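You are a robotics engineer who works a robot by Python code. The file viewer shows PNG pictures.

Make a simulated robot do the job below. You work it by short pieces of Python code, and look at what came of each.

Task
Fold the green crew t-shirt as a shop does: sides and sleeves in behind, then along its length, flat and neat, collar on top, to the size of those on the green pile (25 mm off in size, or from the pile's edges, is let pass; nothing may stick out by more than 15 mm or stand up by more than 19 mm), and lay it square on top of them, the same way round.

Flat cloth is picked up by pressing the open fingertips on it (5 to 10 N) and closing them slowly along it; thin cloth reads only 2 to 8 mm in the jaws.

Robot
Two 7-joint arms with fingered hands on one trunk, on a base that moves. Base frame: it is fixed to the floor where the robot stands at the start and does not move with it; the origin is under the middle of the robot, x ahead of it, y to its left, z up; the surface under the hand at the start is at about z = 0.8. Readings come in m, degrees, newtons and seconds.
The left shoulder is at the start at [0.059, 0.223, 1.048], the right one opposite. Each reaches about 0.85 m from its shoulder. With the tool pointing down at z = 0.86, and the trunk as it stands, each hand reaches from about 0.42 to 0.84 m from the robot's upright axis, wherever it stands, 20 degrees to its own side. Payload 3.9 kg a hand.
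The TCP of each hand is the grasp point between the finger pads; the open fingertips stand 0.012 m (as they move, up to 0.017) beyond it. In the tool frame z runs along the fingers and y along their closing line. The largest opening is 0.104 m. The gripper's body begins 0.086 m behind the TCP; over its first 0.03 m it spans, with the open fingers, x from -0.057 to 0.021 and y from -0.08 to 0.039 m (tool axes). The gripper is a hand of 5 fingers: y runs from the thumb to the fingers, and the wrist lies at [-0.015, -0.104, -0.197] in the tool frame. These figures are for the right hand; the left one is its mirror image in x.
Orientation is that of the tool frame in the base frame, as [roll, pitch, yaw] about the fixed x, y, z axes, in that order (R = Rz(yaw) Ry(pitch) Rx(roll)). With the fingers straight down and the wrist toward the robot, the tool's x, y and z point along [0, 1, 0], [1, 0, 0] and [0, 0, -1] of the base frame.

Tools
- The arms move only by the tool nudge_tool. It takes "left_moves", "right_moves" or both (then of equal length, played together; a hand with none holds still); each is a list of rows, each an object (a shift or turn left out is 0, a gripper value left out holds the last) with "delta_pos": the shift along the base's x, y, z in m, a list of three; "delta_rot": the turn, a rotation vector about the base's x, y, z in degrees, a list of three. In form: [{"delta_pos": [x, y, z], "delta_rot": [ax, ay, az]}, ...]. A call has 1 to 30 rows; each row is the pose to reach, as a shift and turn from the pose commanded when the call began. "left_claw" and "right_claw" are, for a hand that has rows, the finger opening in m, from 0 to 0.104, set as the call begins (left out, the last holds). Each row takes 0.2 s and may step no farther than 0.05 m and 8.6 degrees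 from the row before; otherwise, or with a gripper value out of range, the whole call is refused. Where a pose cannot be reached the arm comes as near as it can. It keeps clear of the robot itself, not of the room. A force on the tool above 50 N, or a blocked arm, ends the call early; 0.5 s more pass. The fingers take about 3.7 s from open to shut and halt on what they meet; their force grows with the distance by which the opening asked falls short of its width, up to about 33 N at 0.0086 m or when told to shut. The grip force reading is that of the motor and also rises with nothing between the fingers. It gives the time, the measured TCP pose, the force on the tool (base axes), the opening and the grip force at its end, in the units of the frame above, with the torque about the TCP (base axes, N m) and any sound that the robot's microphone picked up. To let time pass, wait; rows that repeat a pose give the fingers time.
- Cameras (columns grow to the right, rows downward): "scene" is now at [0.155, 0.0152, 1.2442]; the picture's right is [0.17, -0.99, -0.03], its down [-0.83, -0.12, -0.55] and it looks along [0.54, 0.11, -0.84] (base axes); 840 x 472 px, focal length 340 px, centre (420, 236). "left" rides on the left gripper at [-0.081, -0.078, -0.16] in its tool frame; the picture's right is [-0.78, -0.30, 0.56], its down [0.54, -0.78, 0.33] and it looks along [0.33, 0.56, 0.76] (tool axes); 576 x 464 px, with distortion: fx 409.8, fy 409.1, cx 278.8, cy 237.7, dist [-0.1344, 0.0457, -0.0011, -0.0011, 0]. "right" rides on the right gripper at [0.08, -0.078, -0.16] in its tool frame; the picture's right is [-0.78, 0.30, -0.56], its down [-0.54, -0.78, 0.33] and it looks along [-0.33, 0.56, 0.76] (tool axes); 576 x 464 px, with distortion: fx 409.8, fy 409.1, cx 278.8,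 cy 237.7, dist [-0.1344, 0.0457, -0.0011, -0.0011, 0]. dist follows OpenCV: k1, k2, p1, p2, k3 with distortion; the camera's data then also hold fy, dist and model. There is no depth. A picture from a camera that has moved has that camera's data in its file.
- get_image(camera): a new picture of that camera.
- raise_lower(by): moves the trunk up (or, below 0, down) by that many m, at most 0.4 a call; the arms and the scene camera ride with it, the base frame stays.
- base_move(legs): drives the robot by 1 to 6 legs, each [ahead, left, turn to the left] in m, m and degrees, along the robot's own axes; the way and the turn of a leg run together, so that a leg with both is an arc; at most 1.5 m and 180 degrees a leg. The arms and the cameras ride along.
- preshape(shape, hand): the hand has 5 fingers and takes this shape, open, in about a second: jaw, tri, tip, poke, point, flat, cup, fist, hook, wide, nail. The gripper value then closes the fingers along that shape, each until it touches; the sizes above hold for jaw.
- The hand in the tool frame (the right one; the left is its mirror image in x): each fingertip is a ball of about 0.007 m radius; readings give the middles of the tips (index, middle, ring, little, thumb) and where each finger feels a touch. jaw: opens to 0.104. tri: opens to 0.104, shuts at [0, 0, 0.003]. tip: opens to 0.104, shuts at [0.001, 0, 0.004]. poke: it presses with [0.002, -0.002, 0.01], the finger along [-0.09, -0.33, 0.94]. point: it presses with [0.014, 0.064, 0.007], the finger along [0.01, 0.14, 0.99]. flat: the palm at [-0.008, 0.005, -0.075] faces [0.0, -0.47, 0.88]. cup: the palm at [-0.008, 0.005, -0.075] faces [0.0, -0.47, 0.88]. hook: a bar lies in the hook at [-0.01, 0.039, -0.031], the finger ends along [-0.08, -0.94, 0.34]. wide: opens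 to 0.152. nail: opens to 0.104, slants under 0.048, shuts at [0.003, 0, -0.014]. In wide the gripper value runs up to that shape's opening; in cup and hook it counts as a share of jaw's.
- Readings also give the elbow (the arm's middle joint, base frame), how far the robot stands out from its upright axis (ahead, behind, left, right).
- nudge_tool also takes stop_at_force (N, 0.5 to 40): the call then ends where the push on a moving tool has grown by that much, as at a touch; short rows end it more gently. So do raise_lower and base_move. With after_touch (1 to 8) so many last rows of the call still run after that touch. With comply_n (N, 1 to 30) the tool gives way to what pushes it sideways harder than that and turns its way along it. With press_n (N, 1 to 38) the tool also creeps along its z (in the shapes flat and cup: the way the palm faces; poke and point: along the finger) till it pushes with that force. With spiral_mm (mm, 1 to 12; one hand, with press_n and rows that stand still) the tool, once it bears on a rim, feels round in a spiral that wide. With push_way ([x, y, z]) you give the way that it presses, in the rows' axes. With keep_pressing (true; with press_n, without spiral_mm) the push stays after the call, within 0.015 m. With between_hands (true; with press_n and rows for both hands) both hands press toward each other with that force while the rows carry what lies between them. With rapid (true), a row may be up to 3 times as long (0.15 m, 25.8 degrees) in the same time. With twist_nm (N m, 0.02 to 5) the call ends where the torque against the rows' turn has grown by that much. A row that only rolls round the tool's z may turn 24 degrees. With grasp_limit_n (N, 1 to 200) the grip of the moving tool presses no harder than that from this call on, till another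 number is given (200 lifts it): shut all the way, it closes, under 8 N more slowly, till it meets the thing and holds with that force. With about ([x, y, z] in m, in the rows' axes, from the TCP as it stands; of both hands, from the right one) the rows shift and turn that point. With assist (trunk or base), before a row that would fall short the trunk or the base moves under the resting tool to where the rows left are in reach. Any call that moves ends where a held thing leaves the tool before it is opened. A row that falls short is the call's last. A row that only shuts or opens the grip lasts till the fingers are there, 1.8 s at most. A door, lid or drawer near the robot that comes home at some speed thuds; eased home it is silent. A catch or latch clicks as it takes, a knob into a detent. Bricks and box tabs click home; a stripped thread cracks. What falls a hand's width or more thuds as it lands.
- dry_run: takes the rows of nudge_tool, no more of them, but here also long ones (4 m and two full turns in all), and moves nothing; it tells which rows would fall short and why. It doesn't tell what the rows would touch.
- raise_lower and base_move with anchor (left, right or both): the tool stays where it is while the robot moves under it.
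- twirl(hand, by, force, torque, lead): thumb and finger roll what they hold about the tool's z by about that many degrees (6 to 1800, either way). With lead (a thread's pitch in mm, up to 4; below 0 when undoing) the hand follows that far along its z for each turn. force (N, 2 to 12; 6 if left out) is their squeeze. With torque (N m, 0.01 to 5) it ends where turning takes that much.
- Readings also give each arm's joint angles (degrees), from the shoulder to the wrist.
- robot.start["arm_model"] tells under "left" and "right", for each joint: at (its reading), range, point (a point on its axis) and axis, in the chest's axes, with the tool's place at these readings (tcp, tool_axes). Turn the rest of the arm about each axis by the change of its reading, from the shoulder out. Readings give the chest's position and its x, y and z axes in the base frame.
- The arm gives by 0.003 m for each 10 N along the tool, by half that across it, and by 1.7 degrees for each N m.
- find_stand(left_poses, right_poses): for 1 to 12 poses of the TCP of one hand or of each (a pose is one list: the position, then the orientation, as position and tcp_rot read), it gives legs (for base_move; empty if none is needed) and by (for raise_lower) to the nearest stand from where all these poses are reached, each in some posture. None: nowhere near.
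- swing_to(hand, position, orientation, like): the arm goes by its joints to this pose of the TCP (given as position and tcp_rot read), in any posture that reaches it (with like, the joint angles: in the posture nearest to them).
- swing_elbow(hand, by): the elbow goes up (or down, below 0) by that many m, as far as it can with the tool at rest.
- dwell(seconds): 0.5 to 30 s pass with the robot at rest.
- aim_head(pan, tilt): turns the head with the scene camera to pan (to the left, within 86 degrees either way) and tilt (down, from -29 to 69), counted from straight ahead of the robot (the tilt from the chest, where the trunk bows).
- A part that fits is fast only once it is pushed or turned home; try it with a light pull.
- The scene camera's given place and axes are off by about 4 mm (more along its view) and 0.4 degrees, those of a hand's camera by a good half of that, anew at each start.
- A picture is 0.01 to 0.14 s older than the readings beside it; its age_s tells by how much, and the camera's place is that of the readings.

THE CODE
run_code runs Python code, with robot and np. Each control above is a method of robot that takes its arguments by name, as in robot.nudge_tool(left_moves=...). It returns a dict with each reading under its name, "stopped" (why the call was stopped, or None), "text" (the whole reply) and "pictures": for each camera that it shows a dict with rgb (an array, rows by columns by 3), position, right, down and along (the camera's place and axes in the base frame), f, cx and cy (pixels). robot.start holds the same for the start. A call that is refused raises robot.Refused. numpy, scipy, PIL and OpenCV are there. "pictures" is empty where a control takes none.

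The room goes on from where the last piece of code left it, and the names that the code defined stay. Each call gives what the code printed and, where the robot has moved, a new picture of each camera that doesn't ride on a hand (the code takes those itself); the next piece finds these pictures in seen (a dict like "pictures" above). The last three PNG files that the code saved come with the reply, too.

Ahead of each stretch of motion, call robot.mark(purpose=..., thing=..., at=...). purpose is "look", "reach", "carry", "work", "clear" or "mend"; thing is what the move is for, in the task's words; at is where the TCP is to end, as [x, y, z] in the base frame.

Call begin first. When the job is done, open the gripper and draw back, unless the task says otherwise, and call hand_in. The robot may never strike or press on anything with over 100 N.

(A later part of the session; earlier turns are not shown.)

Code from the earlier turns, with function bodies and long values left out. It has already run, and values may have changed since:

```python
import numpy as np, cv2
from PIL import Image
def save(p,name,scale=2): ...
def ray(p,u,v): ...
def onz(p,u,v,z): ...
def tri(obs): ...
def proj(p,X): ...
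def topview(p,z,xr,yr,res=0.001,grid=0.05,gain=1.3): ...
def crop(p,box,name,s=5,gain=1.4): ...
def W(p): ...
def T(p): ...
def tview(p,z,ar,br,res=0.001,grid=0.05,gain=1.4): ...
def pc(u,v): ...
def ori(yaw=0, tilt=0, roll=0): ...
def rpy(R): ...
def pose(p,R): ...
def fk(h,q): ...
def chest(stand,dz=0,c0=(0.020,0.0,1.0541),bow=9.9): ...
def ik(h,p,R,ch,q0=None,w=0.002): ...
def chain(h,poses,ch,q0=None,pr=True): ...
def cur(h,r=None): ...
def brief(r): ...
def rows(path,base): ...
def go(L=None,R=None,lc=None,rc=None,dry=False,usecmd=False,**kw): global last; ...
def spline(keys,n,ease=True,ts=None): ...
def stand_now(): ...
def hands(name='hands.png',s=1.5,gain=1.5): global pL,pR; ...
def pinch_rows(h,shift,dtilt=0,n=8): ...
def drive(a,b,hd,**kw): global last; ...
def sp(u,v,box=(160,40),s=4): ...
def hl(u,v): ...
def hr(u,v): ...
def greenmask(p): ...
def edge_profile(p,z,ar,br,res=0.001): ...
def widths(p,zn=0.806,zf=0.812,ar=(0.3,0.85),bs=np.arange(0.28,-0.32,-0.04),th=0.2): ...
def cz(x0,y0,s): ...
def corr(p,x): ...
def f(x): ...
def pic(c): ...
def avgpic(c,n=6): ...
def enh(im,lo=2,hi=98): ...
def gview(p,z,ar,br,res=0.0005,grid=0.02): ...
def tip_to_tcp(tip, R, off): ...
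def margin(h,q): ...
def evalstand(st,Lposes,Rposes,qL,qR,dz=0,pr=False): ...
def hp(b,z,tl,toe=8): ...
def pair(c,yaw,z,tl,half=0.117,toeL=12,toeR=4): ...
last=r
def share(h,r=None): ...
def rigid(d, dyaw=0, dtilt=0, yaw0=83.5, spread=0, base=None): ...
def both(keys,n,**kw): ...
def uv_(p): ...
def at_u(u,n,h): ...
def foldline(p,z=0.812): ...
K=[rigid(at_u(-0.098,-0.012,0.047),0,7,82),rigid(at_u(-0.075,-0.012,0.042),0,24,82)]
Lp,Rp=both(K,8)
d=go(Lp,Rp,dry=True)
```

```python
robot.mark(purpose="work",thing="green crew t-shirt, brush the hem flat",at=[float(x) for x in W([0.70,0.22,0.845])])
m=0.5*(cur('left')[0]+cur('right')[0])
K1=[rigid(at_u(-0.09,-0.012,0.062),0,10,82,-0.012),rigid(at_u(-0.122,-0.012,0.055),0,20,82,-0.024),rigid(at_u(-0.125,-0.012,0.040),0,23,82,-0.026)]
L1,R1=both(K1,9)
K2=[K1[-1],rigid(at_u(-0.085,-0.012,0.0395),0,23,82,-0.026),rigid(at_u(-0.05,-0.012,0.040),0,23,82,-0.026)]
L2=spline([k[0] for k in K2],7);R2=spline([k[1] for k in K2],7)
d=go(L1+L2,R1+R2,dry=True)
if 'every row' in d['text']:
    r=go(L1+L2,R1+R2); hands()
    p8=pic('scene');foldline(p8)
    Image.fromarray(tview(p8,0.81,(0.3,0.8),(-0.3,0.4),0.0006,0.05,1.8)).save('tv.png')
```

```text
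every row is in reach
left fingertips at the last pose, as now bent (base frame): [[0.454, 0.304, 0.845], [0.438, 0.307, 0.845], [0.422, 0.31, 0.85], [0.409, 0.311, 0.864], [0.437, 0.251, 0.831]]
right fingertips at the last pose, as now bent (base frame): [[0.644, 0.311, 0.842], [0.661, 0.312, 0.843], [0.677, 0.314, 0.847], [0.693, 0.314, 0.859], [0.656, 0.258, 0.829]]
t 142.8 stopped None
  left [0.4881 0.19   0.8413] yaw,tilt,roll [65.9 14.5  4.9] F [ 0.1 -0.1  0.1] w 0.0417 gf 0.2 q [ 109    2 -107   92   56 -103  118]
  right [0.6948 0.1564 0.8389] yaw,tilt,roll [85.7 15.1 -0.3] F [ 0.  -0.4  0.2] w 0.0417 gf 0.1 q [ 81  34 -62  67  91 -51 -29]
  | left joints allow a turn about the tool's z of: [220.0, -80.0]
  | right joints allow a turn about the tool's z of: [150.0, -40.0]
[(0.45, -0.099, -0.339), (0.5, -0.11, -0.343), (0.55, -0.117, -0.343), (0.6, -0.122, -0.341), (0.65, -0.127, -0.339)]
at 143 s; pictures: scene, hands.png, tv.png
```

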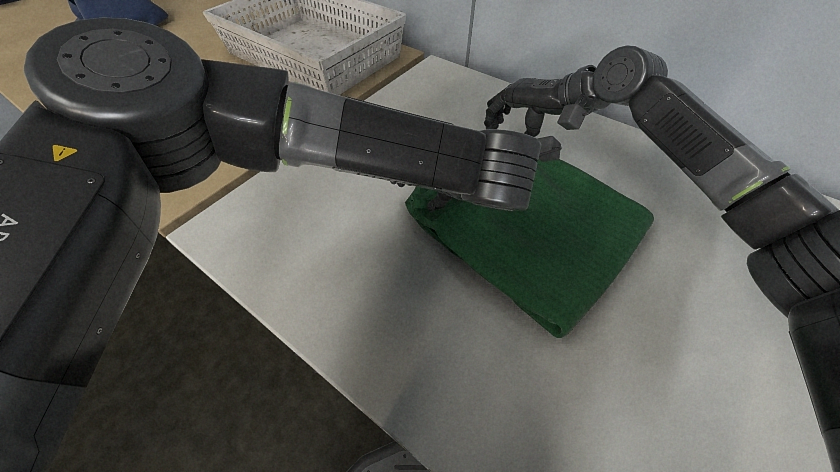

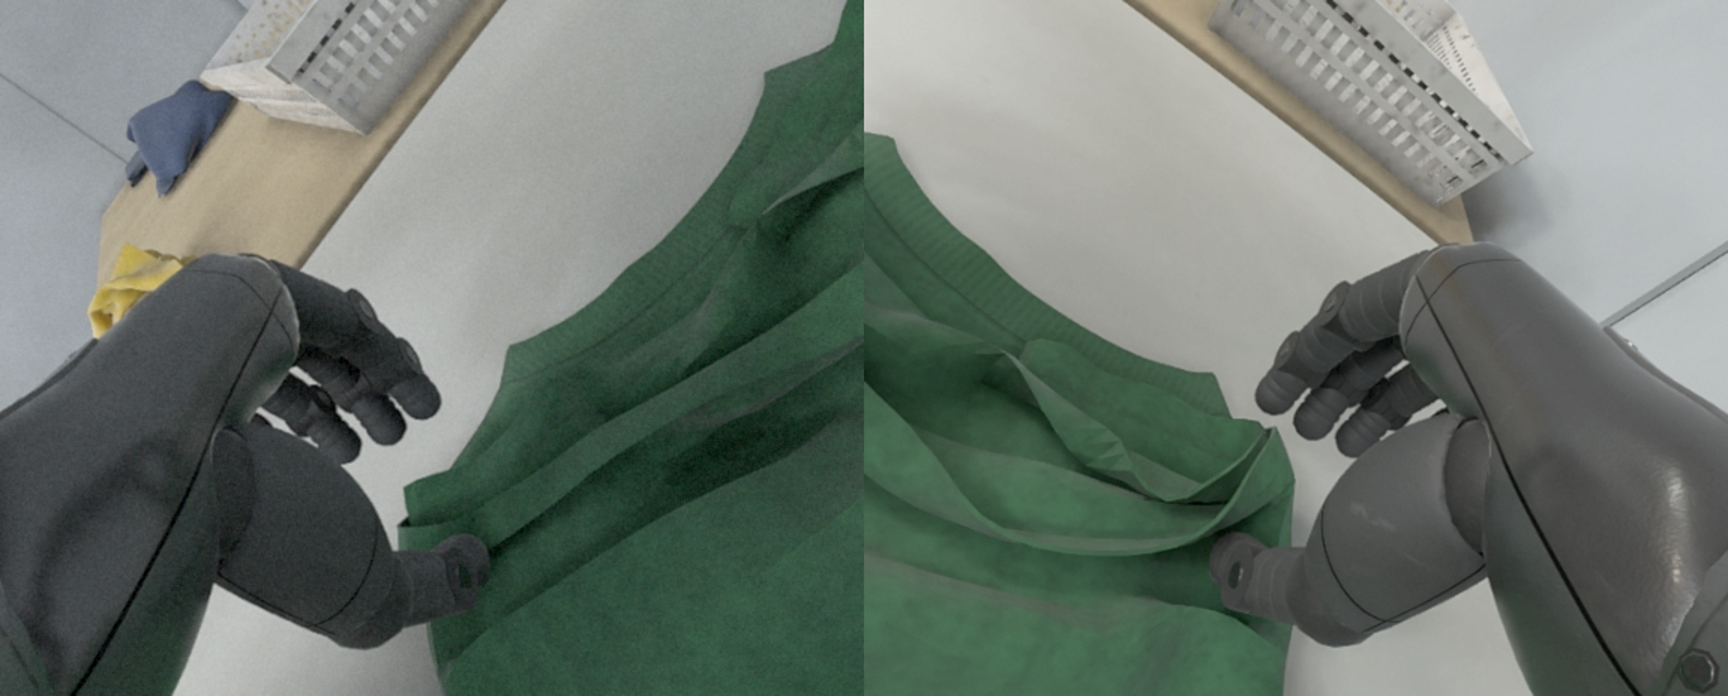

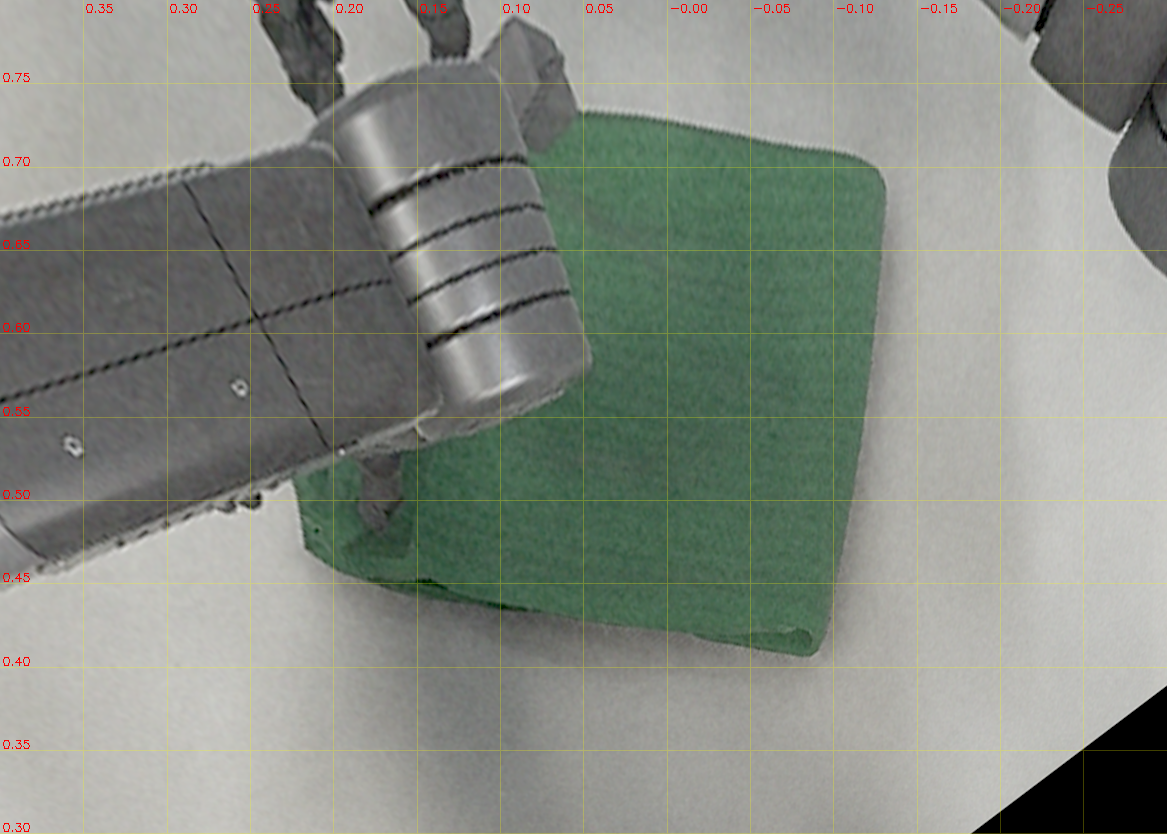

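```python
print('tips',T(onz(pL,*hl(510,346),0.802)),T(onz(pR,*hr(1213,374),0.802)))
m=0.5*(cur('left')[0]+cur('right')[0])
K=[rigid(at_u(-0.02,-0.012,0.043),0,0,82),rigid(at_u(0.008,-0.012,0.050),0,1,82),rigid(at_u(0.012,-0.012,0.075),0,0,82),rigid(at_u(-0.04,-0.012,0.11),0,-5,82,0.015)]
Lp,Rp=both(K,11)
d=go(Lp,Rp,dry=True)
if 'every row' in d['text']:
    r=go(Lp,Rp); hands()
    p8=pic('scene');foldline(p8)
    Image.fromarray(tview(p8,0.81,(0.3,0.8),(-0.3,0.4),0.0006,0.05,1.8)).save('tv.png')
```

```text
tips [0.5365 0.2414 0.802 ] [0.6848 0.218  0.802 ]
every row is in reach
left fingertips at the last pose, as now bent (base frame): [[0.446, 0.314, 0.912], [0.431, 0.316, 0.912], [0.414, 0.32, 0.917], [0.401, 0.322, 0.931], [0.429, 0.261, 0.903]]
right fingertips at the last pose, as now bent (base frame): [[0.651, 0.321, 0.91], [0.668, 0.323, 0.91], [0.684, 0.325, 0.914], [0.7, 0.326, 0.926], [0.663, 0.268, 0.902]]
t 146.7 stopped None
  left [0.4817 0.201  0.9113] yaw,tilt,roll [66.   9.5  3.3] F [-0.1  0.3  0.3] w 0.0417 gf 0.0 q [ 115    7 -100   94   63 -103  111]
  right [0.7033 0.1657 0.9088] yaw,tilt,roll [85.7 10.1  0.1] F [ 0.3 -0.6 -0.1] w 0.0413 gf 0.2 q [ 92  30 -64  59  92 -62 -27]
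  | left joints allow a turn about the tool's z of: [200.0, -80.0]
  | right joints allow a turn about the tool's z of: [130.0, -30.0]
[(0.45, -0.099, -0.339), (0.5, -0.107, -0.34), (0.55, -0.113, -0.339), (0.6, -0.117, -0.336), (0.65, -0.121, -0.333)]
at 147 s; pictures: scene, hands.png, tv.png
```

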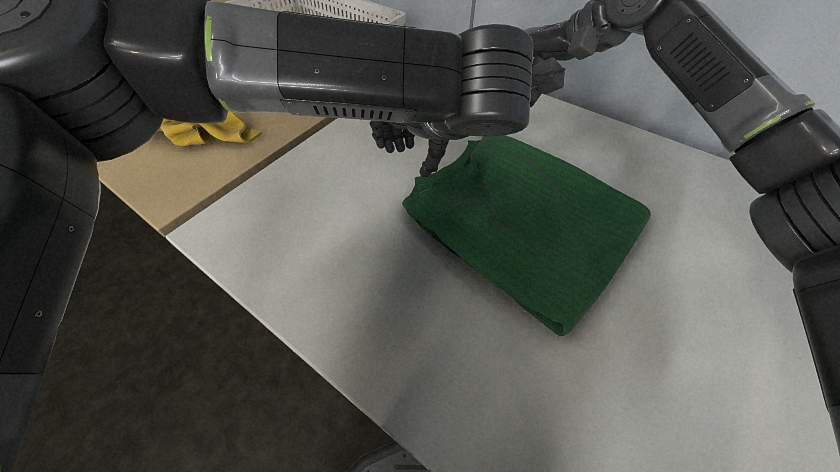

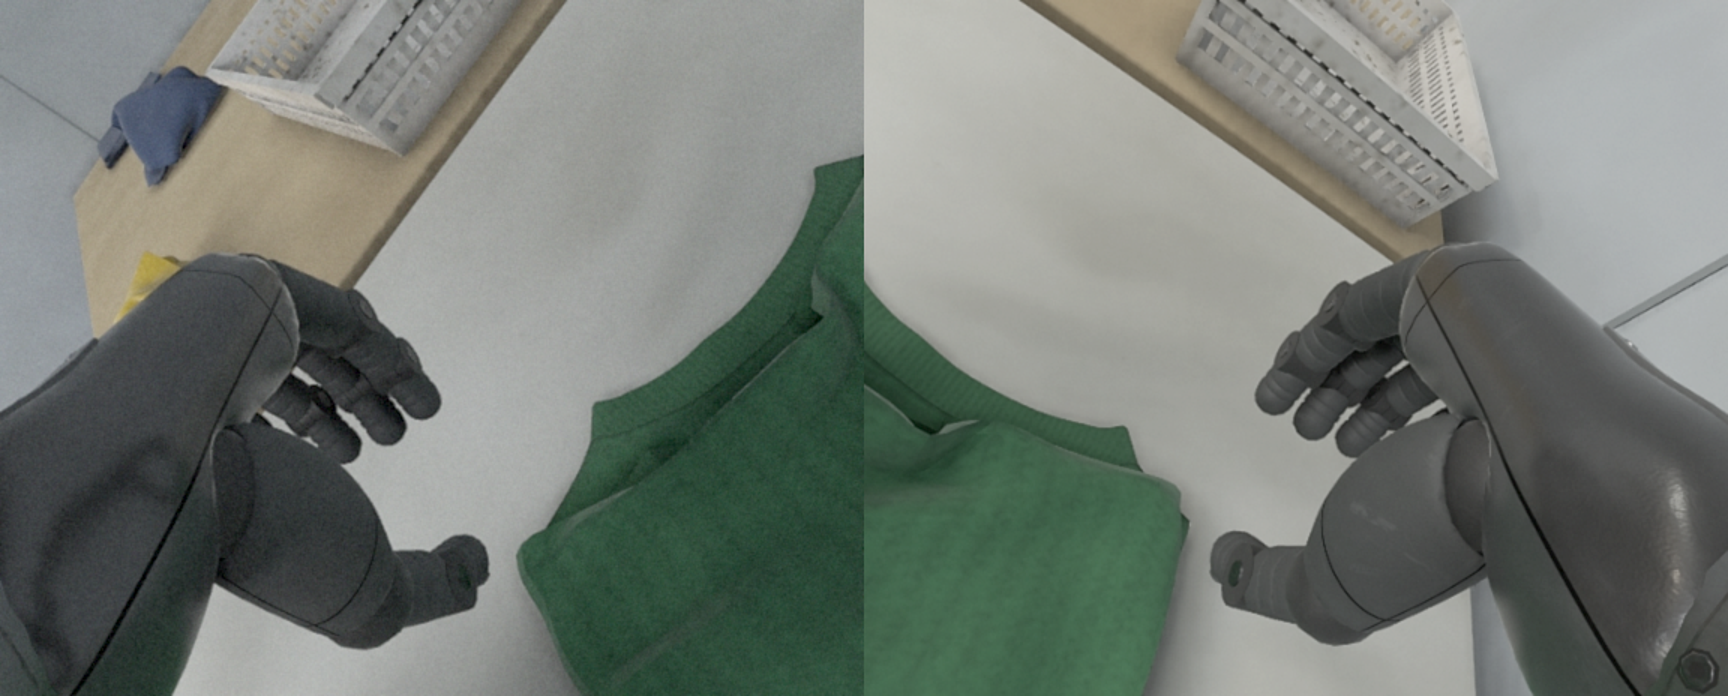

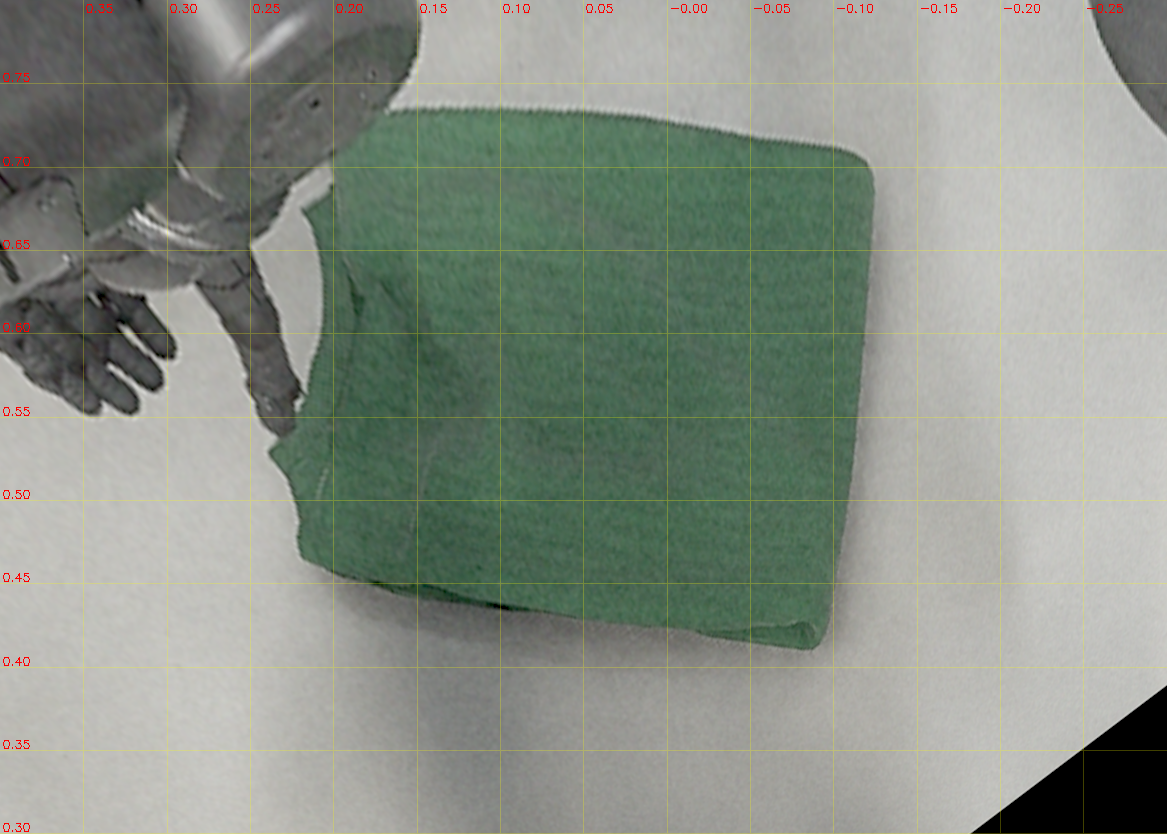

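```python
tN=T(onz(pL,*hl(593,403),0.802)); tF=T(onz(pR,*hr(1126,427),0.802)); print('tips',tN,tF)
print('hem N',T(onz(pL,*hl(520,552),0.822)),'hem F',T(onz(pR,*hr(1180,495),0.822)),'hem mid',T(onz(pL,*hl(720,410),0.815)))
def pairp(c,yaw,z,tl,toeL=12,toeR=12,half=0.114): return pair(c,yaw,z,tl,half,toeL,toeR)
qLp=[100,50,-60,95,70,-90,30]; qRp=[100,50,-60,95,70,-90,30]
for t0 in (15,30,45):
    seq=[pairp((0.44,-0.657),0,1.22,t0),pairp((0.52,-0.657),0,1.19,t0*0.85),pairp((0.62,-0.657),0,1.08,t0*0.5),pairp((0.72,-0.657),0,0.97,0),pairp((0.81,-0.657),0,0.885,-10),pairp((0.86,-0.657),0,0.885,10)]
    print('t0',t0);evalstand((0.085,-0.585,-3),[s_[0] for s_ in seq],[s_[1] for s_ in seq],qLp,qRp,pr=True)
```

```text
tips [0.5332 0.2447 0.802 ] [0.6832 0.2228 0.802 ]
hem N [0.4623 0.2126 0.822 ] hem F [0.711  0.1913 0.822 ] hem mid [0.5597 0.1853 0.815 ]
t0 15
    left [ 0.44  -0.543  1.22 ] 0.0 0.0 [ 140   26  -58  111   90 -114   75] [ 0.39 -0.25  1.25]
    left [ 0.52  -0.543  1.19 ] 0.0 0.0 [ 132   28  -63  106   81 -107   66] [ 0.41 -0.24  1.21]
    left [ 0.62  -0.543  1.08 ] 0.0 0.0 [118  30 -72 102  71 -93  60] [ 0.44 -0.23  1.14]
    left [ 0.72  -0.543  0.97 ] 0.0 0.0 [106  25 -78  82  66 -80  48] [ 0.46 -0.26  1.09]
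    left [ 0.81  -0.543  0.885] 0.1 0.0 [100   7 -77  37  72 -72  22] [ 0.48 -0.36  1.06]
    left [ 0.86  -0.543  0.885] 0.0 0.0 [ 97  12 -80  49  56 -55  33] [ 0.48 -0.33  1.04]
    right [ 0.44  -0.771  1.22 ] 0.0 0.0 [ 132   43  -49  115   92 -112   56] [ 0.32 -1.04  1.19]
    right [ 0.52  -0.771  1.19 ] 0.0 0.0 [ 124   43  -54  109   83 -105   48] [ 0.34 -1.03  1.16]
    right [ 0.62  -0.771  1.08 ] 0.0 0.0 [110  42 -62 103  72 -91  42] [ 0.37 -1.03  1.1 ]
    right [ 0.72  -0.771  0.97 ] 0.0 0.0 [100  33 -69  81  68 -80  31] [ 0.41 -0.99  1.06]
    right [ 0.81  -0.771  0.885] 0.1 0.0 [ 99  11 -69  31  71 -73   5] [ 0.45 -0.87  1.05]
    right [ 0.86  -0.771  0.885] 0.0 0.0 [ 94  17 -69  45  61 -54  13] [ 0.44 -0.91  1.02]
t0 30
    left [ 0.44  -0.543  1.22 ] 0.0 0.0 [ 140   27  -58  122   79 -114   78] [ 0.38 -0.25  1.25]
    left [ 0.52  -0.543  1.19 ] 0.0 0.0 [ 131   30  -64  117   71 -105   70] [ 0.41 -0.23  1.21]
    left [ 0.62  -0.543  1.08 ] 0.0 0.0 [117  32 -72 109  63 -92  63] [ 0.44 -0.23  1.14]
    left [ 0.72  -0.543  0.97 ] 0.0 0.0 [105  25 -77  82  66 -81  47] [ 0.46 -0.26  1.08]
    left [ 0.81  -0.543  0.885] 0.1 0.0 [100   7 -75  37  71 -73  21] [ 0.48 -0.36  1.05]
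    left [ 0.86  -0.543  0.885] 0.0 0.0 [ 97  12 -78  49  55 -56  33] [ 0.48 -0.33  1.03]
    right [ 0.44  -0.771  1.22 ] 0.0 0.0 [ 129   47  -45  127   83 -107   58] [ 0.31 -1.05  1.17]
    right [ 0.52  -0.771  1.19 ] 0.0 0.0 [ 121   46  -51  120   74 -100   51] [ 0.34 -1.05  1.14]
    right [ 0.62  -0.771  1.08 ] 0.0 0.0 [107  44 -61 110  66 -88  44] [ 0.36 -1.04  1.09]
    right [ 0.72  -0.771  0.97 ] 0.0 0.0 [ 99  33 -67  81  67 -81  30] [ 0.41 -0.99  1.05]
    right [ 0.81  -0.771  0.885] 0.1 0.0 [ 99  10 -67  31  70 -73   4] [ 0.45 -0.87  1.05]
    right [ 0.86  -0.771  0.885] 0.0 0.0 [ 93  17 -67  45  59 -54  13] [ 0.44 -0.9   1.02]
t0 45
    left [ 0.44  -0.543  1.22 ] 0.0 0.0 [ 142   27  -61  133   68 -114   82] [ 0.38 -0.24  1.26]
    left [ 0.52  -0.543  1.19 ] 0.0 0.0 [ 132   31  -67  126   60 -104   74] [ 0.4  -0.22  1.21]
    left [ 0.62  -0.543  1.08 ] 0.0 0.0 [117  33 -76 115  56 -90  67] [ 0.43 -0.22  1.14]
    left [ 0.72  -0.543  0.97 ] 0.0 0.0 [106  25 -77  82  66 -81  48] [ 0.46 -0.26  1.08]
    left [ 0.81  -0.543  0.885] 0.1 0.0 [100   7 -76  37  71 -72  21] [ 0.48 -0.36  1.06]
    left [ 0.86  -0.543  0.885] 0.0 0.0 [ 97  12 -79  49  56 -55  33] [ 0.48 -0.33  1.04]
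    right [ 0.44  -0.771  1.22 ] 0.0 0.0 [ 125   51  -41  139   71 -103   60] [ 0.31 -1.07  1.15]
    right [ 0.52  -0.771  1.19 ] 0.0 0.0 [116  50 -49 130  63 -95  53] [ 0.33 -1.06  1.12]
    right [ 0.62  -0.771  1.08 ] 0.0 0.0 [103  46 -58 116  58 -85  47] [ 0.36 -1.05  1.07]
    right [ 0.72  -0.771  0.97 ] 0.0 0.0 [ 97  32 -64  81  65 -82  29] [ 0.41 -0.99  1.04]
    right [ 0.81  -0.771  0.885] 0.1 0.0 [ 98  10 -64  31  67 -74   4] [ 0.45 -0.87  1.05]
    right [ 0.86  -0.771  0.885] 0.0 0.0 [ 92  16 -65  45  57 -55  12] [ 0.44 -0.9   1.01]
at 147 s; pictures: none, as the robot has not moved
```

```python
FM=np.array([0.553,-0.113]); YA=83.2
AX=np.array([np.cos(np.radians(YA)),np.sin(np.radians(YA))]); NX=np.array([AX[1],-AX[0]])
robot.mark(purpose="reach",thing="green crew t-shirt, folded, by its fold",at=[float(x) for x in W([0.668,-0.11,0.82])])
r=drive(0.0,-0.33,34)
p9=avgpic('scene',3)
Image.fromarray(tview(p9,0.815,(0.3,0.8),(-0.3,0.4),0.0006,0.05,1.8)).save('tv.png')
hands()
def gp(u,z,tl,half=0.114,toeL=10,toeR=6):
    c=FM+u*AX
    return (np.r_[c-half*NX,z],ori(YA-toeL,tl)),(np.r_[c+half*NX,z],ori(YA+toeR,tl))
seq=[gp(0.017,0.85,11),gp(0.017,0.816,11),gp(0.038,0.818,22),gp(0.05,0.95,18),gp(0.04,1.08,15),pairp((0.52,-0.10),72,1.17,18),pairp((0.36,-0.13),37,1.215,22)]
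d=go([s_[0] for s_ in seq],[s_[1] for s_ in seq],dry=True)
```

```text
leg [-0.1518669894531465, -0.13391562538061802, -2.4000000000000057]
t 149.0 stopped None
  left [ 0.4482 -0.0144  0.9106] yaw,tilt,roll [63.7  9.6  3.5] F [-0.3  0.3 -0.1] w 0.0417 gf 0.1 q [ 115    7 -100   94   63 -103  111]
  right [ 0.6681 -0.0584  0.9085] yaw,tilt,roll [83.3 10.1  0.1] F [ 0.1 -1.1  0.1] w 0.0413 gf 0.0 q [ 92  30 -64  59  92 -62 -27]
stand (np.float64(0.0009102170297125898), np.float64(-0.331441294206016), 33.8)
every row is in reach
left fingertips at the last pose, as now bent (base frame): [[0.319, 0.028, 1.222], [0.309, 0.04, 1.222], [0.298, 0.053, 1.228], [0.287, 0.061, 1.241], [0.273, 0.002, 1.202]]
right fingertips at the last pose, as now bent (base frame): [[0.471, -0.111, 1.221], [0.485, -0.12, 1.222], [0.498, -0.129, 1.228], [0.509, -0.139, 1.241], [0.45, -0.159, 1.202]]
at 149 s; pictures: scene, tv.png, hands.png
```

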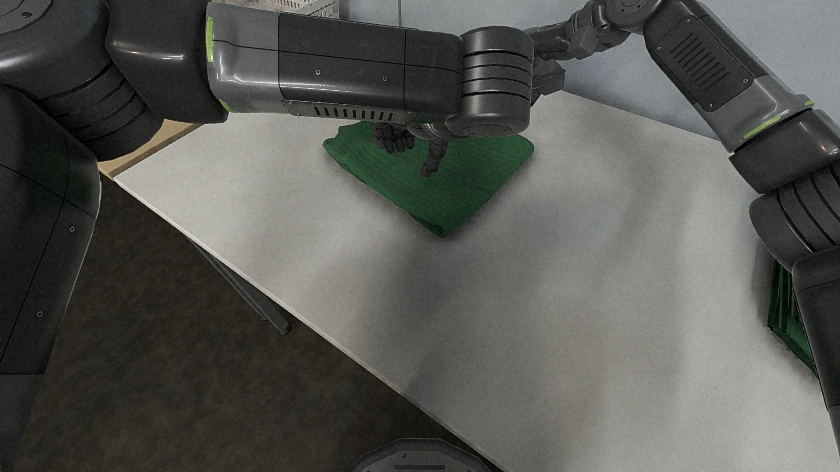

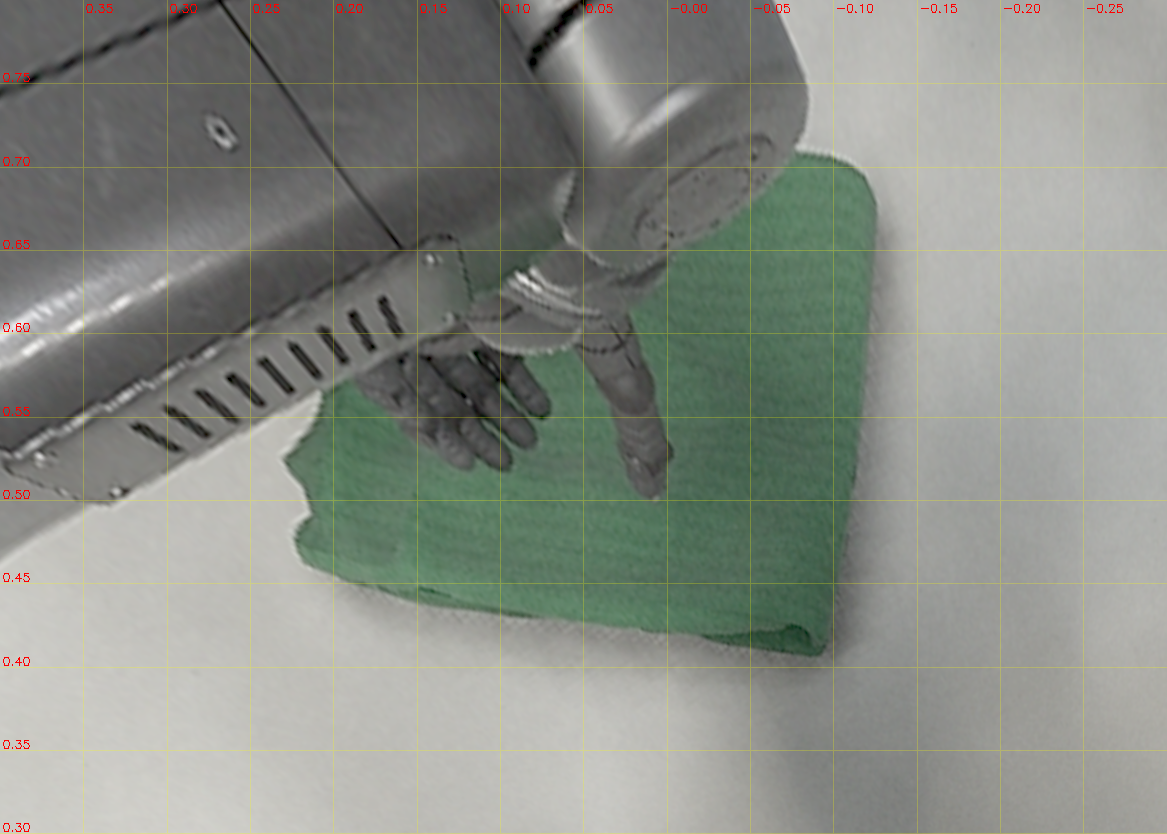

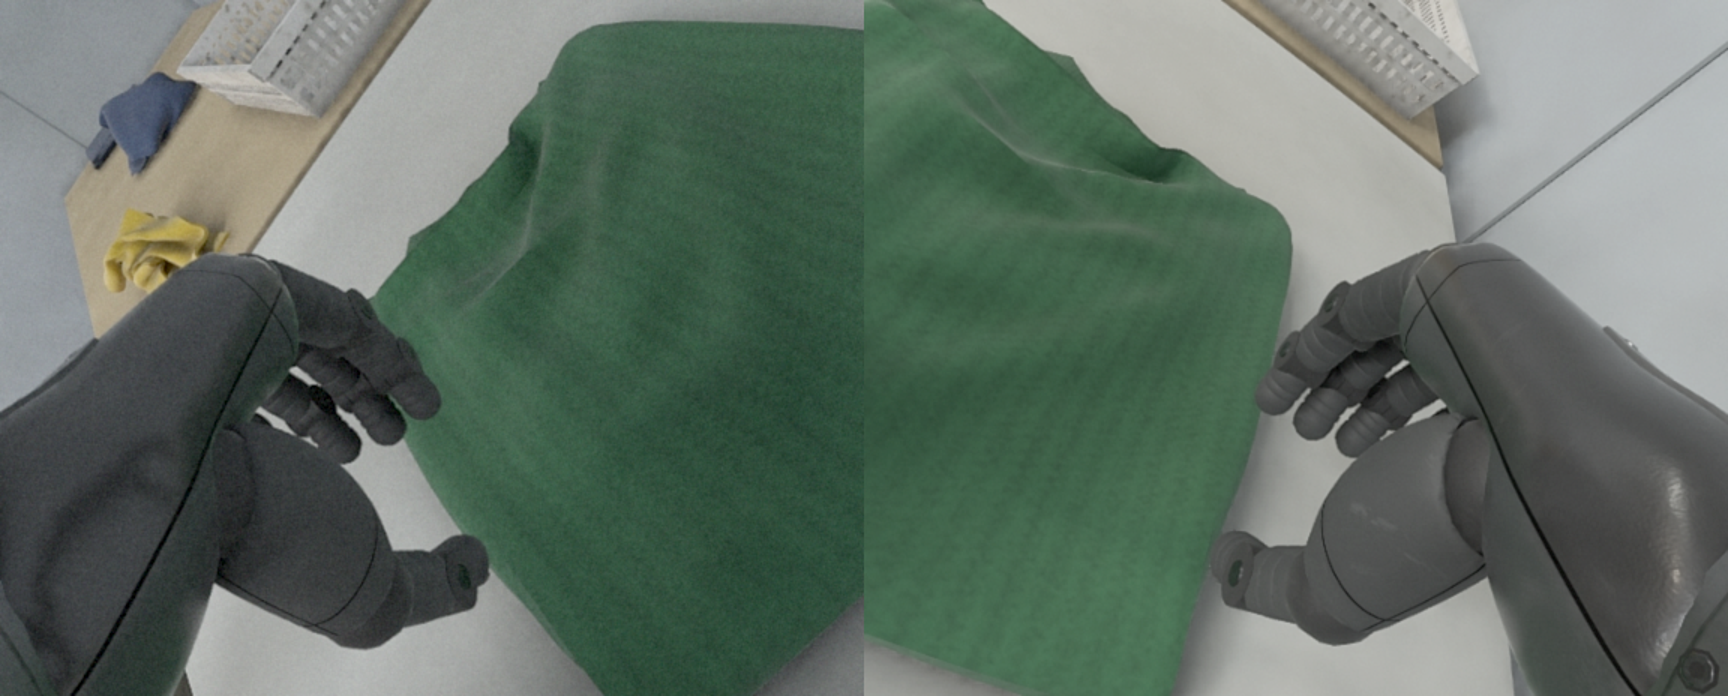

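```python
brief(last)
ps=pic('scene')
Image.fromarray(np.asarray(ps['rgb'])).resize((1680,944),Image.BICUBIC).save('scene.png')
hands()
print(FM,AX,NX,YA)
```

```text
t 149.0 stopped None
  left [ 0.4482 -0.0144  0.9106] yaw,tilt,roll [63.7  9.6  3.5] F [-0.3  0.3 -0.1] w 0.0417 gf 0.1 q [ 115    7 -100   94   63 -103  111]
  right [ 0.6681 -0.0584  0.9085] yaw,tilt,roll [83.3 10.1  0.1] F [ 0.1 -1.1  0.1] w 0.0413 gf 0.0 q [ 92  30 -64  59  92 -62 -27]
[ 0.553 -0.113] [0.1184 0.993 ] [ 0.993  -0.1184] 83.2
at 149 s; pictures: scene.png, hands.png
```

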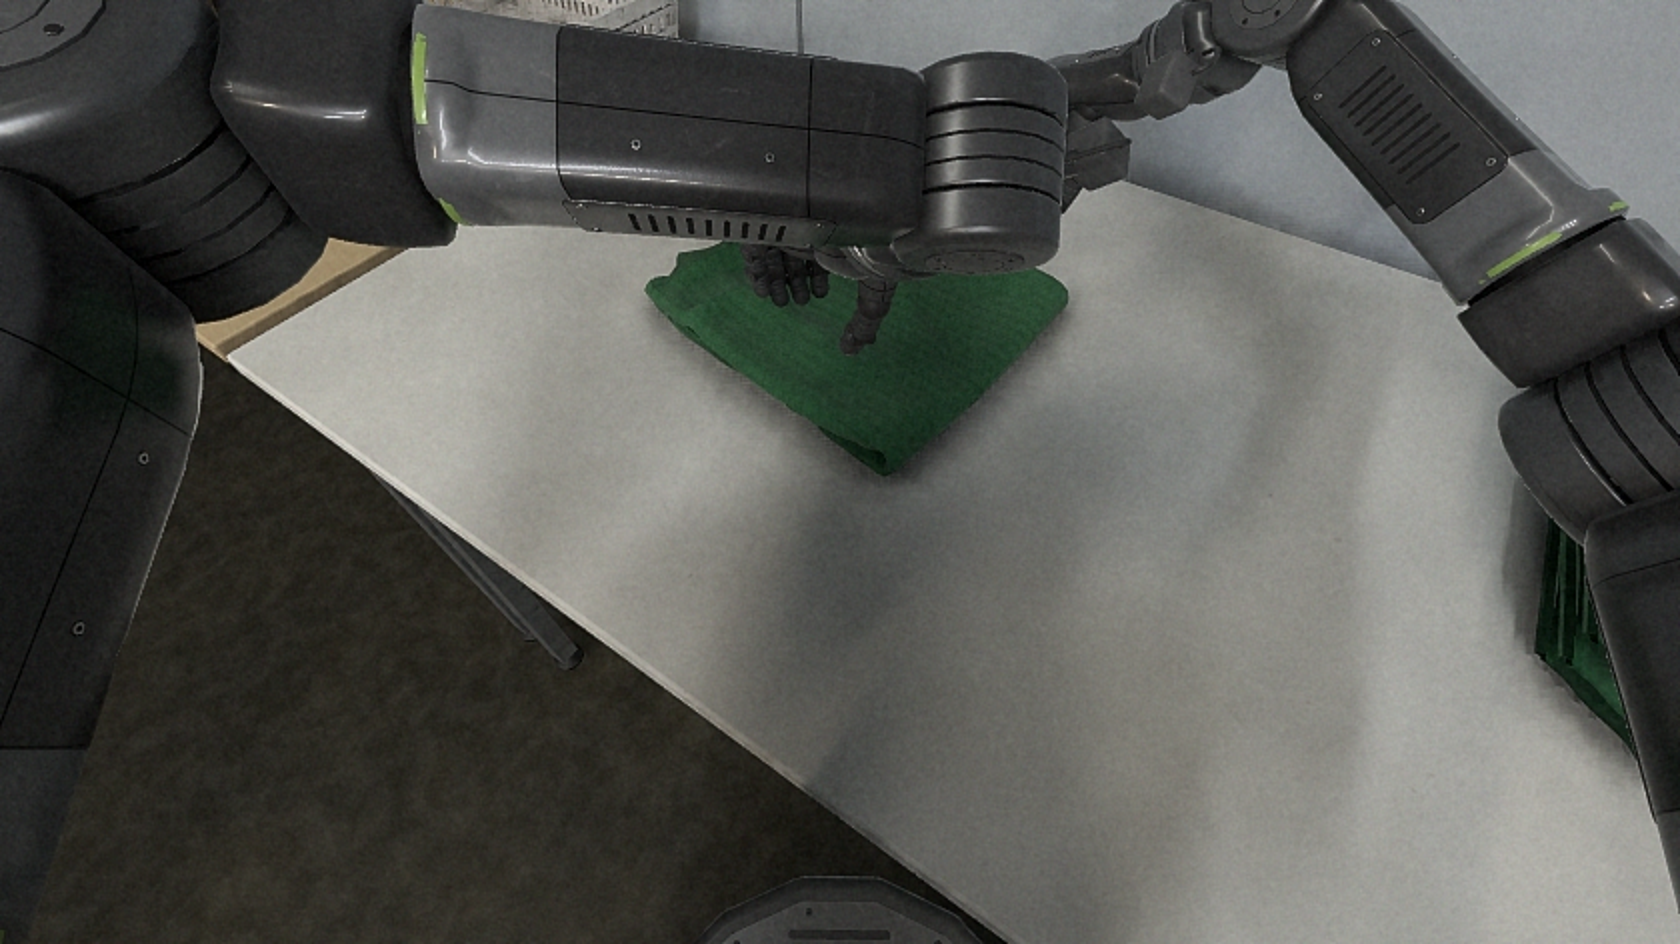

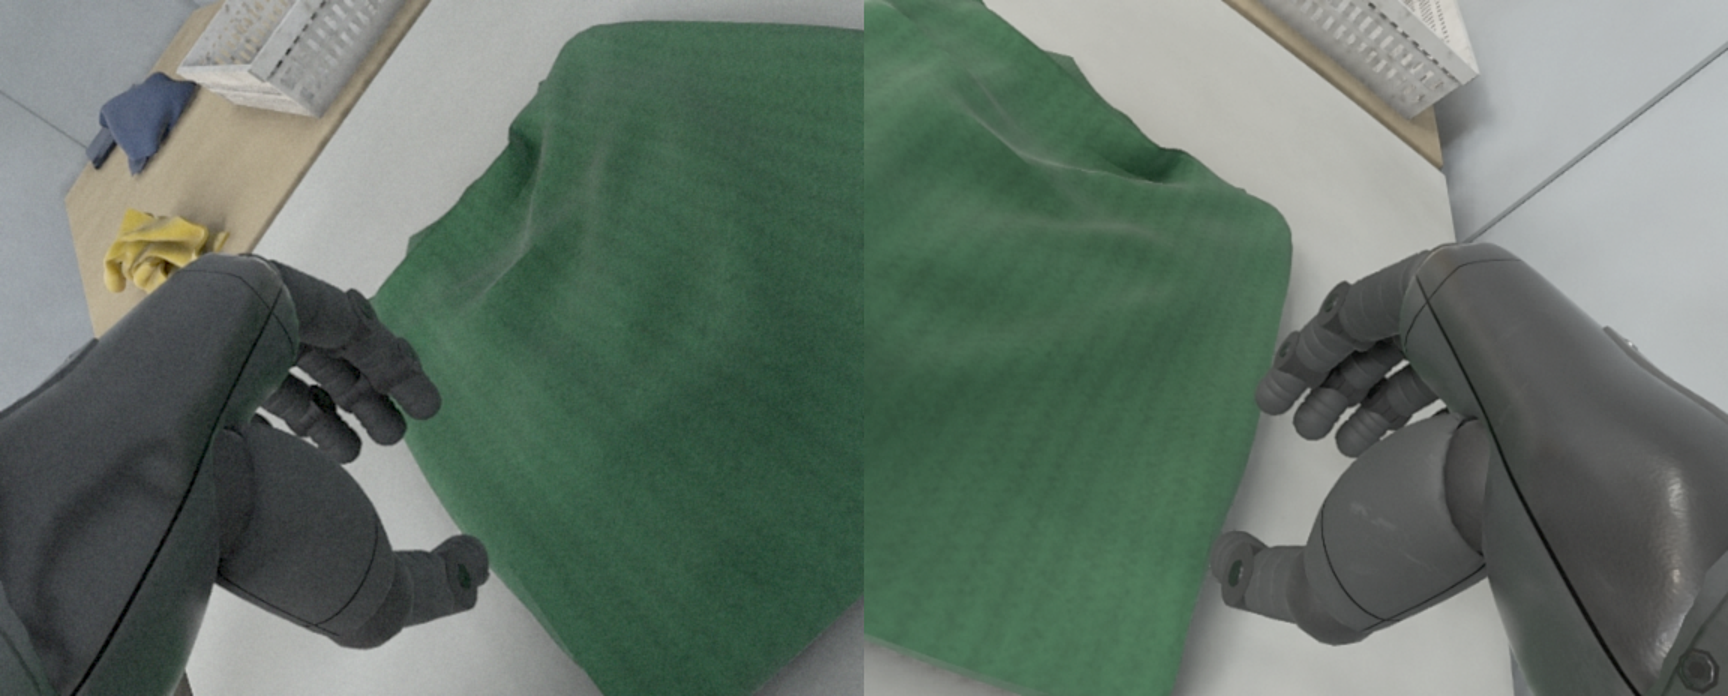

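```python
k=gp(0.017,0.85,11)
robot.mark(purpose="reach",thing="fold end of the green t-shirt",at=[float(x) for x in W(gp(0.017,0.816,11)[1][0])])
L,R=both([gp(0.035,0.885,11),k],6)
r=go(L,R,0.047,0.047)
hands()
for h in ('left','right'):
    print(h,[k_ for k_ in r if k_.startswith(h)])
print(r['text'])
```

```text
t 150.6 stopped None
  left [ 0.4415 -0.0836  0.8501] yaw,tilt,roll [72.9 11.3 -0.1] F [-0.3  0.1  0.2] w 0.0472 gf 0.0 q [ 106   -4 -100   91   59 -112  129]
  right [ 0.6672 -0.1098  0.8507] yaw,tilt,roll [89.3 10.9  0.1] F [ 0.3 -0.5  0.4] w 0.0464 gf 0.1 q [ 83  37 -61  64  97 -61 -39]
  | left joints allow a turn about the tool's z of: [270.0, -60.0]
  | right joints allow a turn about the tool's z of: [160.0, -40.0]
left ['left_position', 'left_tcp_rot', 'left_ft_force', 'left_moment', 'left_grip_width', 'left_grip_force', 'left_shape', 'left_fingertips', 'left_joint angles', 'left_elbow', "left joints allow a turn about the tool's z of"]
right ['right_position', 'right_tcp_rot', 'right_ft_force', 'right_moment', 'right_grip_width', 'right_grip_force', 'right_shape', 'right_fingertips', 'right_joint angles', 'right_elbow', "right joints allow a turn about the tool's z of"]
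time_s: 150.6
left_position: [0.4493, 0.0006, 0.8501]
left_tcp_rot: [168.7, 0.1, 173.7]
left_ft_force: [-0.3, 0.0, 0.2]
left_moment: [-0.03, -0.04, -0.03]
left_grip_width: 0.0472
left_grip_force: 0.0
left_shape: jaw
left_fingertips: [[-0.006, 0.0313, 0.0031], [0.0119, 0.0316, 0.0032], [0.0288, 0.0309, -0.0003], [0.0416, 0.033, -0.0124], [-0.0002, -0.032, 0.0033]]
left_joint angles: [105.5, -3.8, -99.8, 91.1, 59.1, -112.2, 128.8]
left_elbow: [0.205, 0.074, 1.077]
right_position: [0.676, 0.0172, 0.8507]
right_tcp_rot: [169.1, -0.1, -169.9]
right_ft_force: [0.4, -0.4, 0.4]
right_moment: [0.02, 0.03, 0.02]
right_grip_width: 0.0464
right_grip_force: 0.1
right_shape: jaw
right_fingertips: [[0.0052, 0.0304, 0.0046], [-0.0114, 0.0295, 0.0039], [-0.0271, 0.0307, 0.0001], [-0.0431, 0.0327, -0.0113], [-0.0001, -0.0315, 0.0036]]
right_joint angles: [83.0, 36.7, -60.6, 63.7, 97.2, -61.0, -38.6]
right_elbow: [0.576, -0.385, 0.979]
left joints allow a turn about the tool's z of: [270.0, -60.0]
right joints allow a turn about the tool's z of: [160.0, -40.0]
trunk travel left (down, up): [-0.172, 0.22]
robot x, y, heading: [0.063, -0.3254, 44.6]
stands out: [0.74, 0.42, 0.28, 0.48]
chest position: [0.0782, -0.3107, 1.0541]
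chest axes: [[0.6989, 0.694, -0.1729], [-0.7045, 0.7098, 0.0017], [0.1238, 0.1206, 0.9849]]
head pan, tilt: [0.1, 43.9]
at 151 s; pictures: scene, hands.png
```

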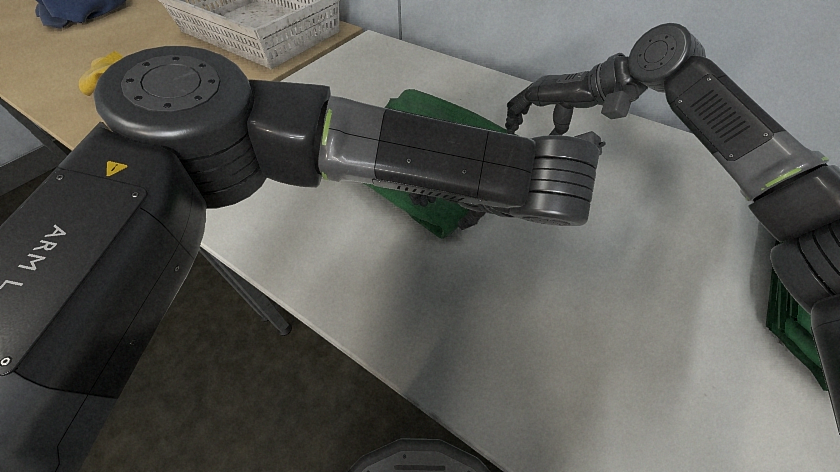

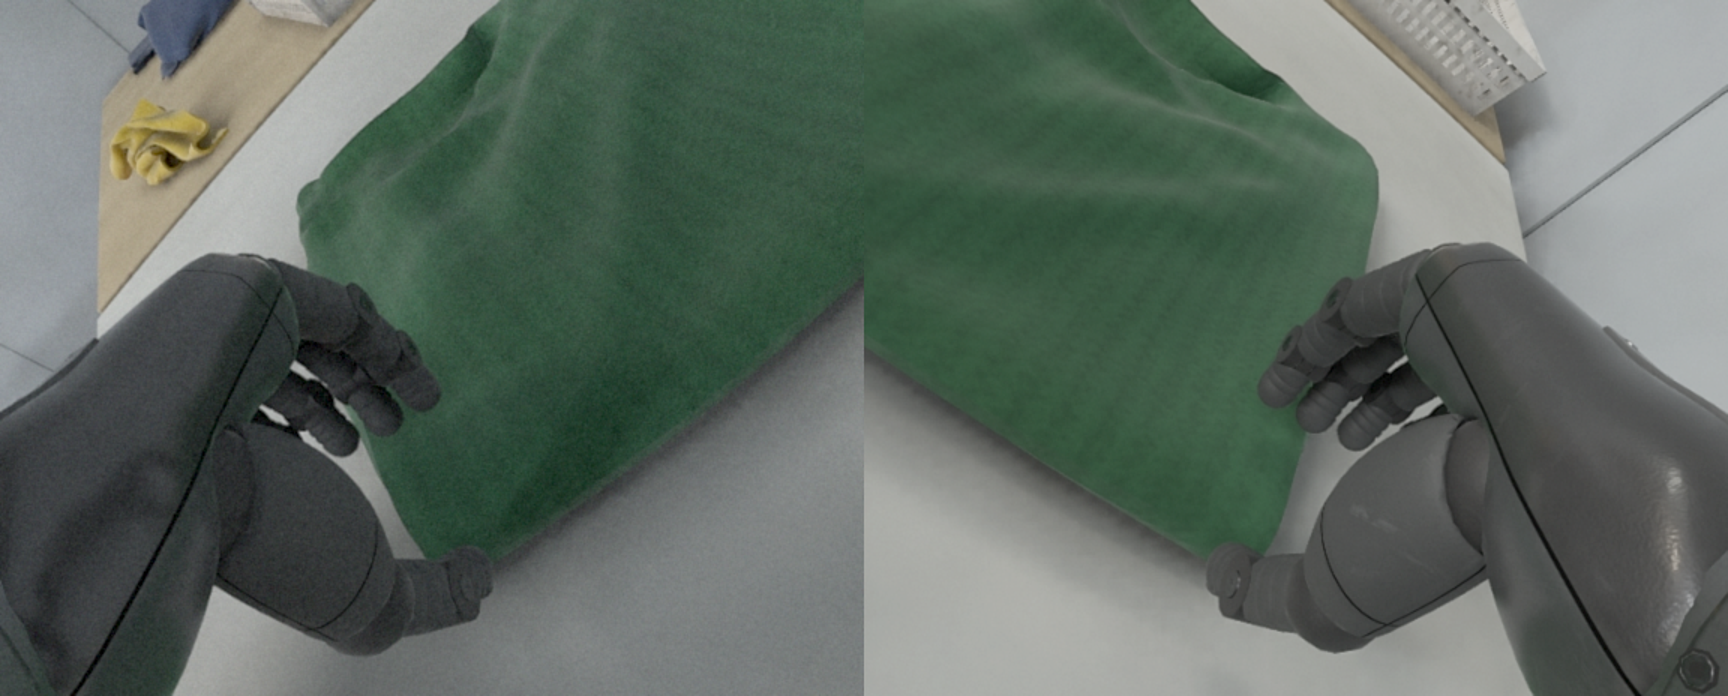

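```python
def tips(h,r=None):
    r=r or last; p,R=cur(h,r)
    return np.array([p+T(R@np.array(t)) for t in r[h+'_fingertips']])
def tv_tips(p,h,z,ar,br,res=0.0003):
    im=tview(p,z,ar,br,res,0.02,1.6)
    for t in tips(h):
        cv2.circle(im,(int((br[1]-t[1])/res),int((ar[1]-t[0])/res)),int(0.007/res),(255,0,0),1)
    return im
print(tips('left'),tips('right'))
a=tv_tips(pL,'left',0.812,(0.38,0.60),(-0.18,0.02)); b=tv_tips(pR,'right',0.812,(0.53,0.75),(-0.20,0.0))
Image.fromarray(np.hstack([a,b])).save('tv.png')
```

```text
[[ 0.4564 -0.0554  0.8532]
 [ 0.4394 -0.0499  0.8531]
 [ 0.4228 -0.0462  0.8564]
 [ 0.4105 -0.0428  0.8687]
 [ 0.4326 -0.113   0.8406]] [[ 0.6624 -0.079   0.8519]
 [ 0.679  -0.0802  0.8524]
 [ 0.6947 -0.0799  0.8564]
 [ 0.7107 -0.0803  0.8679]
 [ 0.667  -0.14    0.8412]]
at 151 s; pictures: tv.png
```

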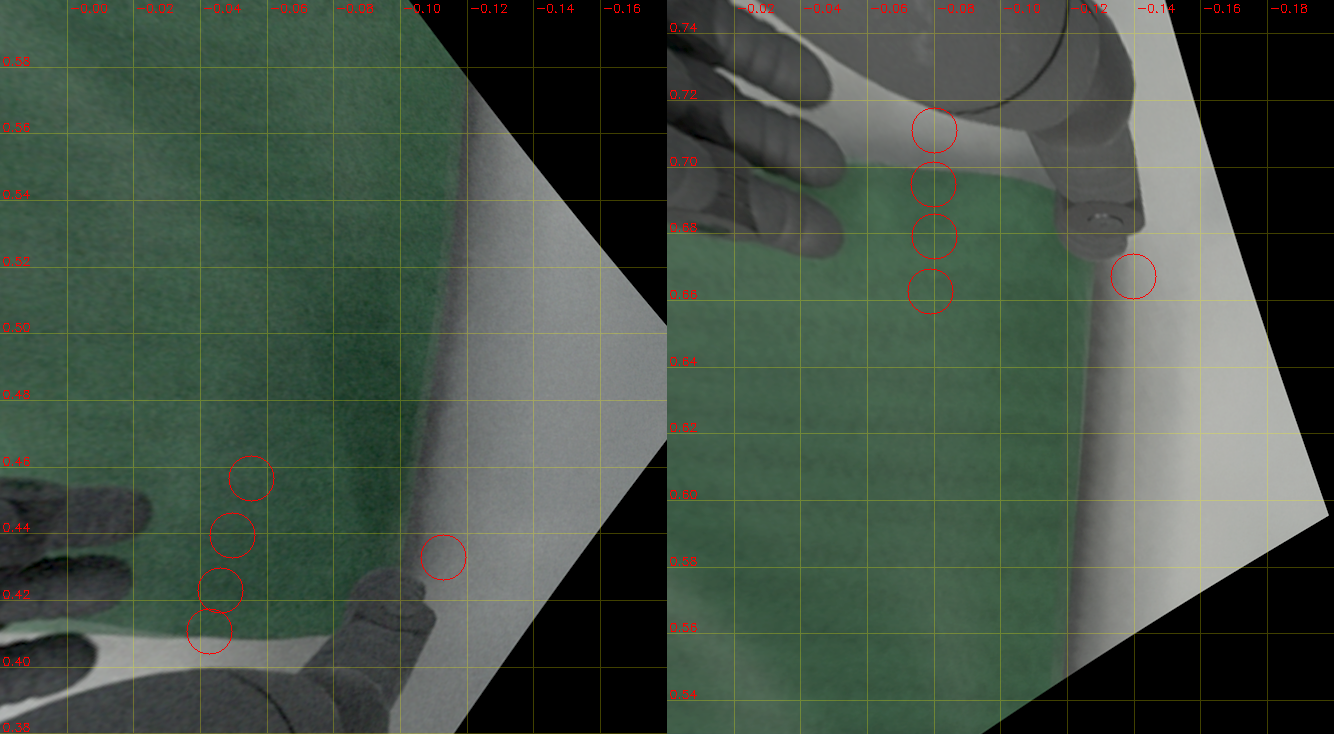

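```python
kl,kr=gp(0.016,0.8175,11)
L,R=both([(kl,kr)],5)
r=go(L,R)
r=go([kl]*3,[kr]*3,press_n=7)
share('left');share('right')
print(tips('left'),tips('right'))
hands()
```

```text
t 152.1 stopped None
  left [ 0.4415 -0.0834  0.818 ] yaw,tilt,roll [73.3 10.6  0. ] F [-0.3 -0.1  1.1] w 0.0472 gf 0.1 q [ 100   -4 -100   90   54 -113  129]
  right [ 0.6689 -0.1108  0.8176] yaw,tilt,roll [89.2 11.3 -0.2] F [ 0.1 -0.6  2. ] w 0.0464 gf 0.0 q [ 80  36 -60  63  97 -58 -41]
  | right_touch: [-, -, -, -, [0.0026, -0.035, 0.0119]]
  | left joints allow a turn about the tool's z of: [270.0, -60.0]
  | right joints allow a turn about the tool's z of: [160.0, -40.0]
t 153.5 stopped None
  left [ 0.4416 -0.0837  0.8183] yaw,tilt,roll [73.3 10.9 -0. ] F [-1.  -0.9  8.4] w 0.0468 gf 0.0 q [ 100   -4 -100   90   54 -113  129]
  right [ 0.6686 -0.1105  0.8177] yaw,tilt,roll [89.1 10.8  0.2] F [ 1.3 -1.3  6.5] w 0.0468 gf 0.1 q [ 80  36 -60  62  97 -59 -41]
  | left_touch: [-, -, -, -, [-0.004, -0.0348, 0.0121]]
  | right_touch: [-, -, -, -, [0.0028, -0.0347, 0.0118]]
  | left joints allow a turn about the tool's z of: [270.0, -60.0]
  | right joints allow a turn about the tool's z of: [160.0, -30.0]
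left tool F [ 0.7  0.4 -8.5] M [ 0.263 -0.084  0.025] centre of push y -0.0311
right tool F [-1.3 -0.  -6.6] M [ 0.119 -0.04  -0.007] centre of push y -0.0179
[[ 0.4564 -0.0555  0.8212]
 [ 0.4393 -0.05    0.8211]
 [ 0.4238 -0.0465  0.8232]
 [ 0.4104 -0.043   0.8367]
 [ 0.4331 -0.1126  0.8096]] [[ 0.6639 -0.0797  0.8189]
 [ 0.679  -0.0796  0.8197]
 [ 0.6962 -0.0808  0.8233]
 [ 0.7123 -0.0812  0.8348]
 [ 0.6682 -0.1408  0.8083]]
at 153 s; pictures: scene, hands.png
```

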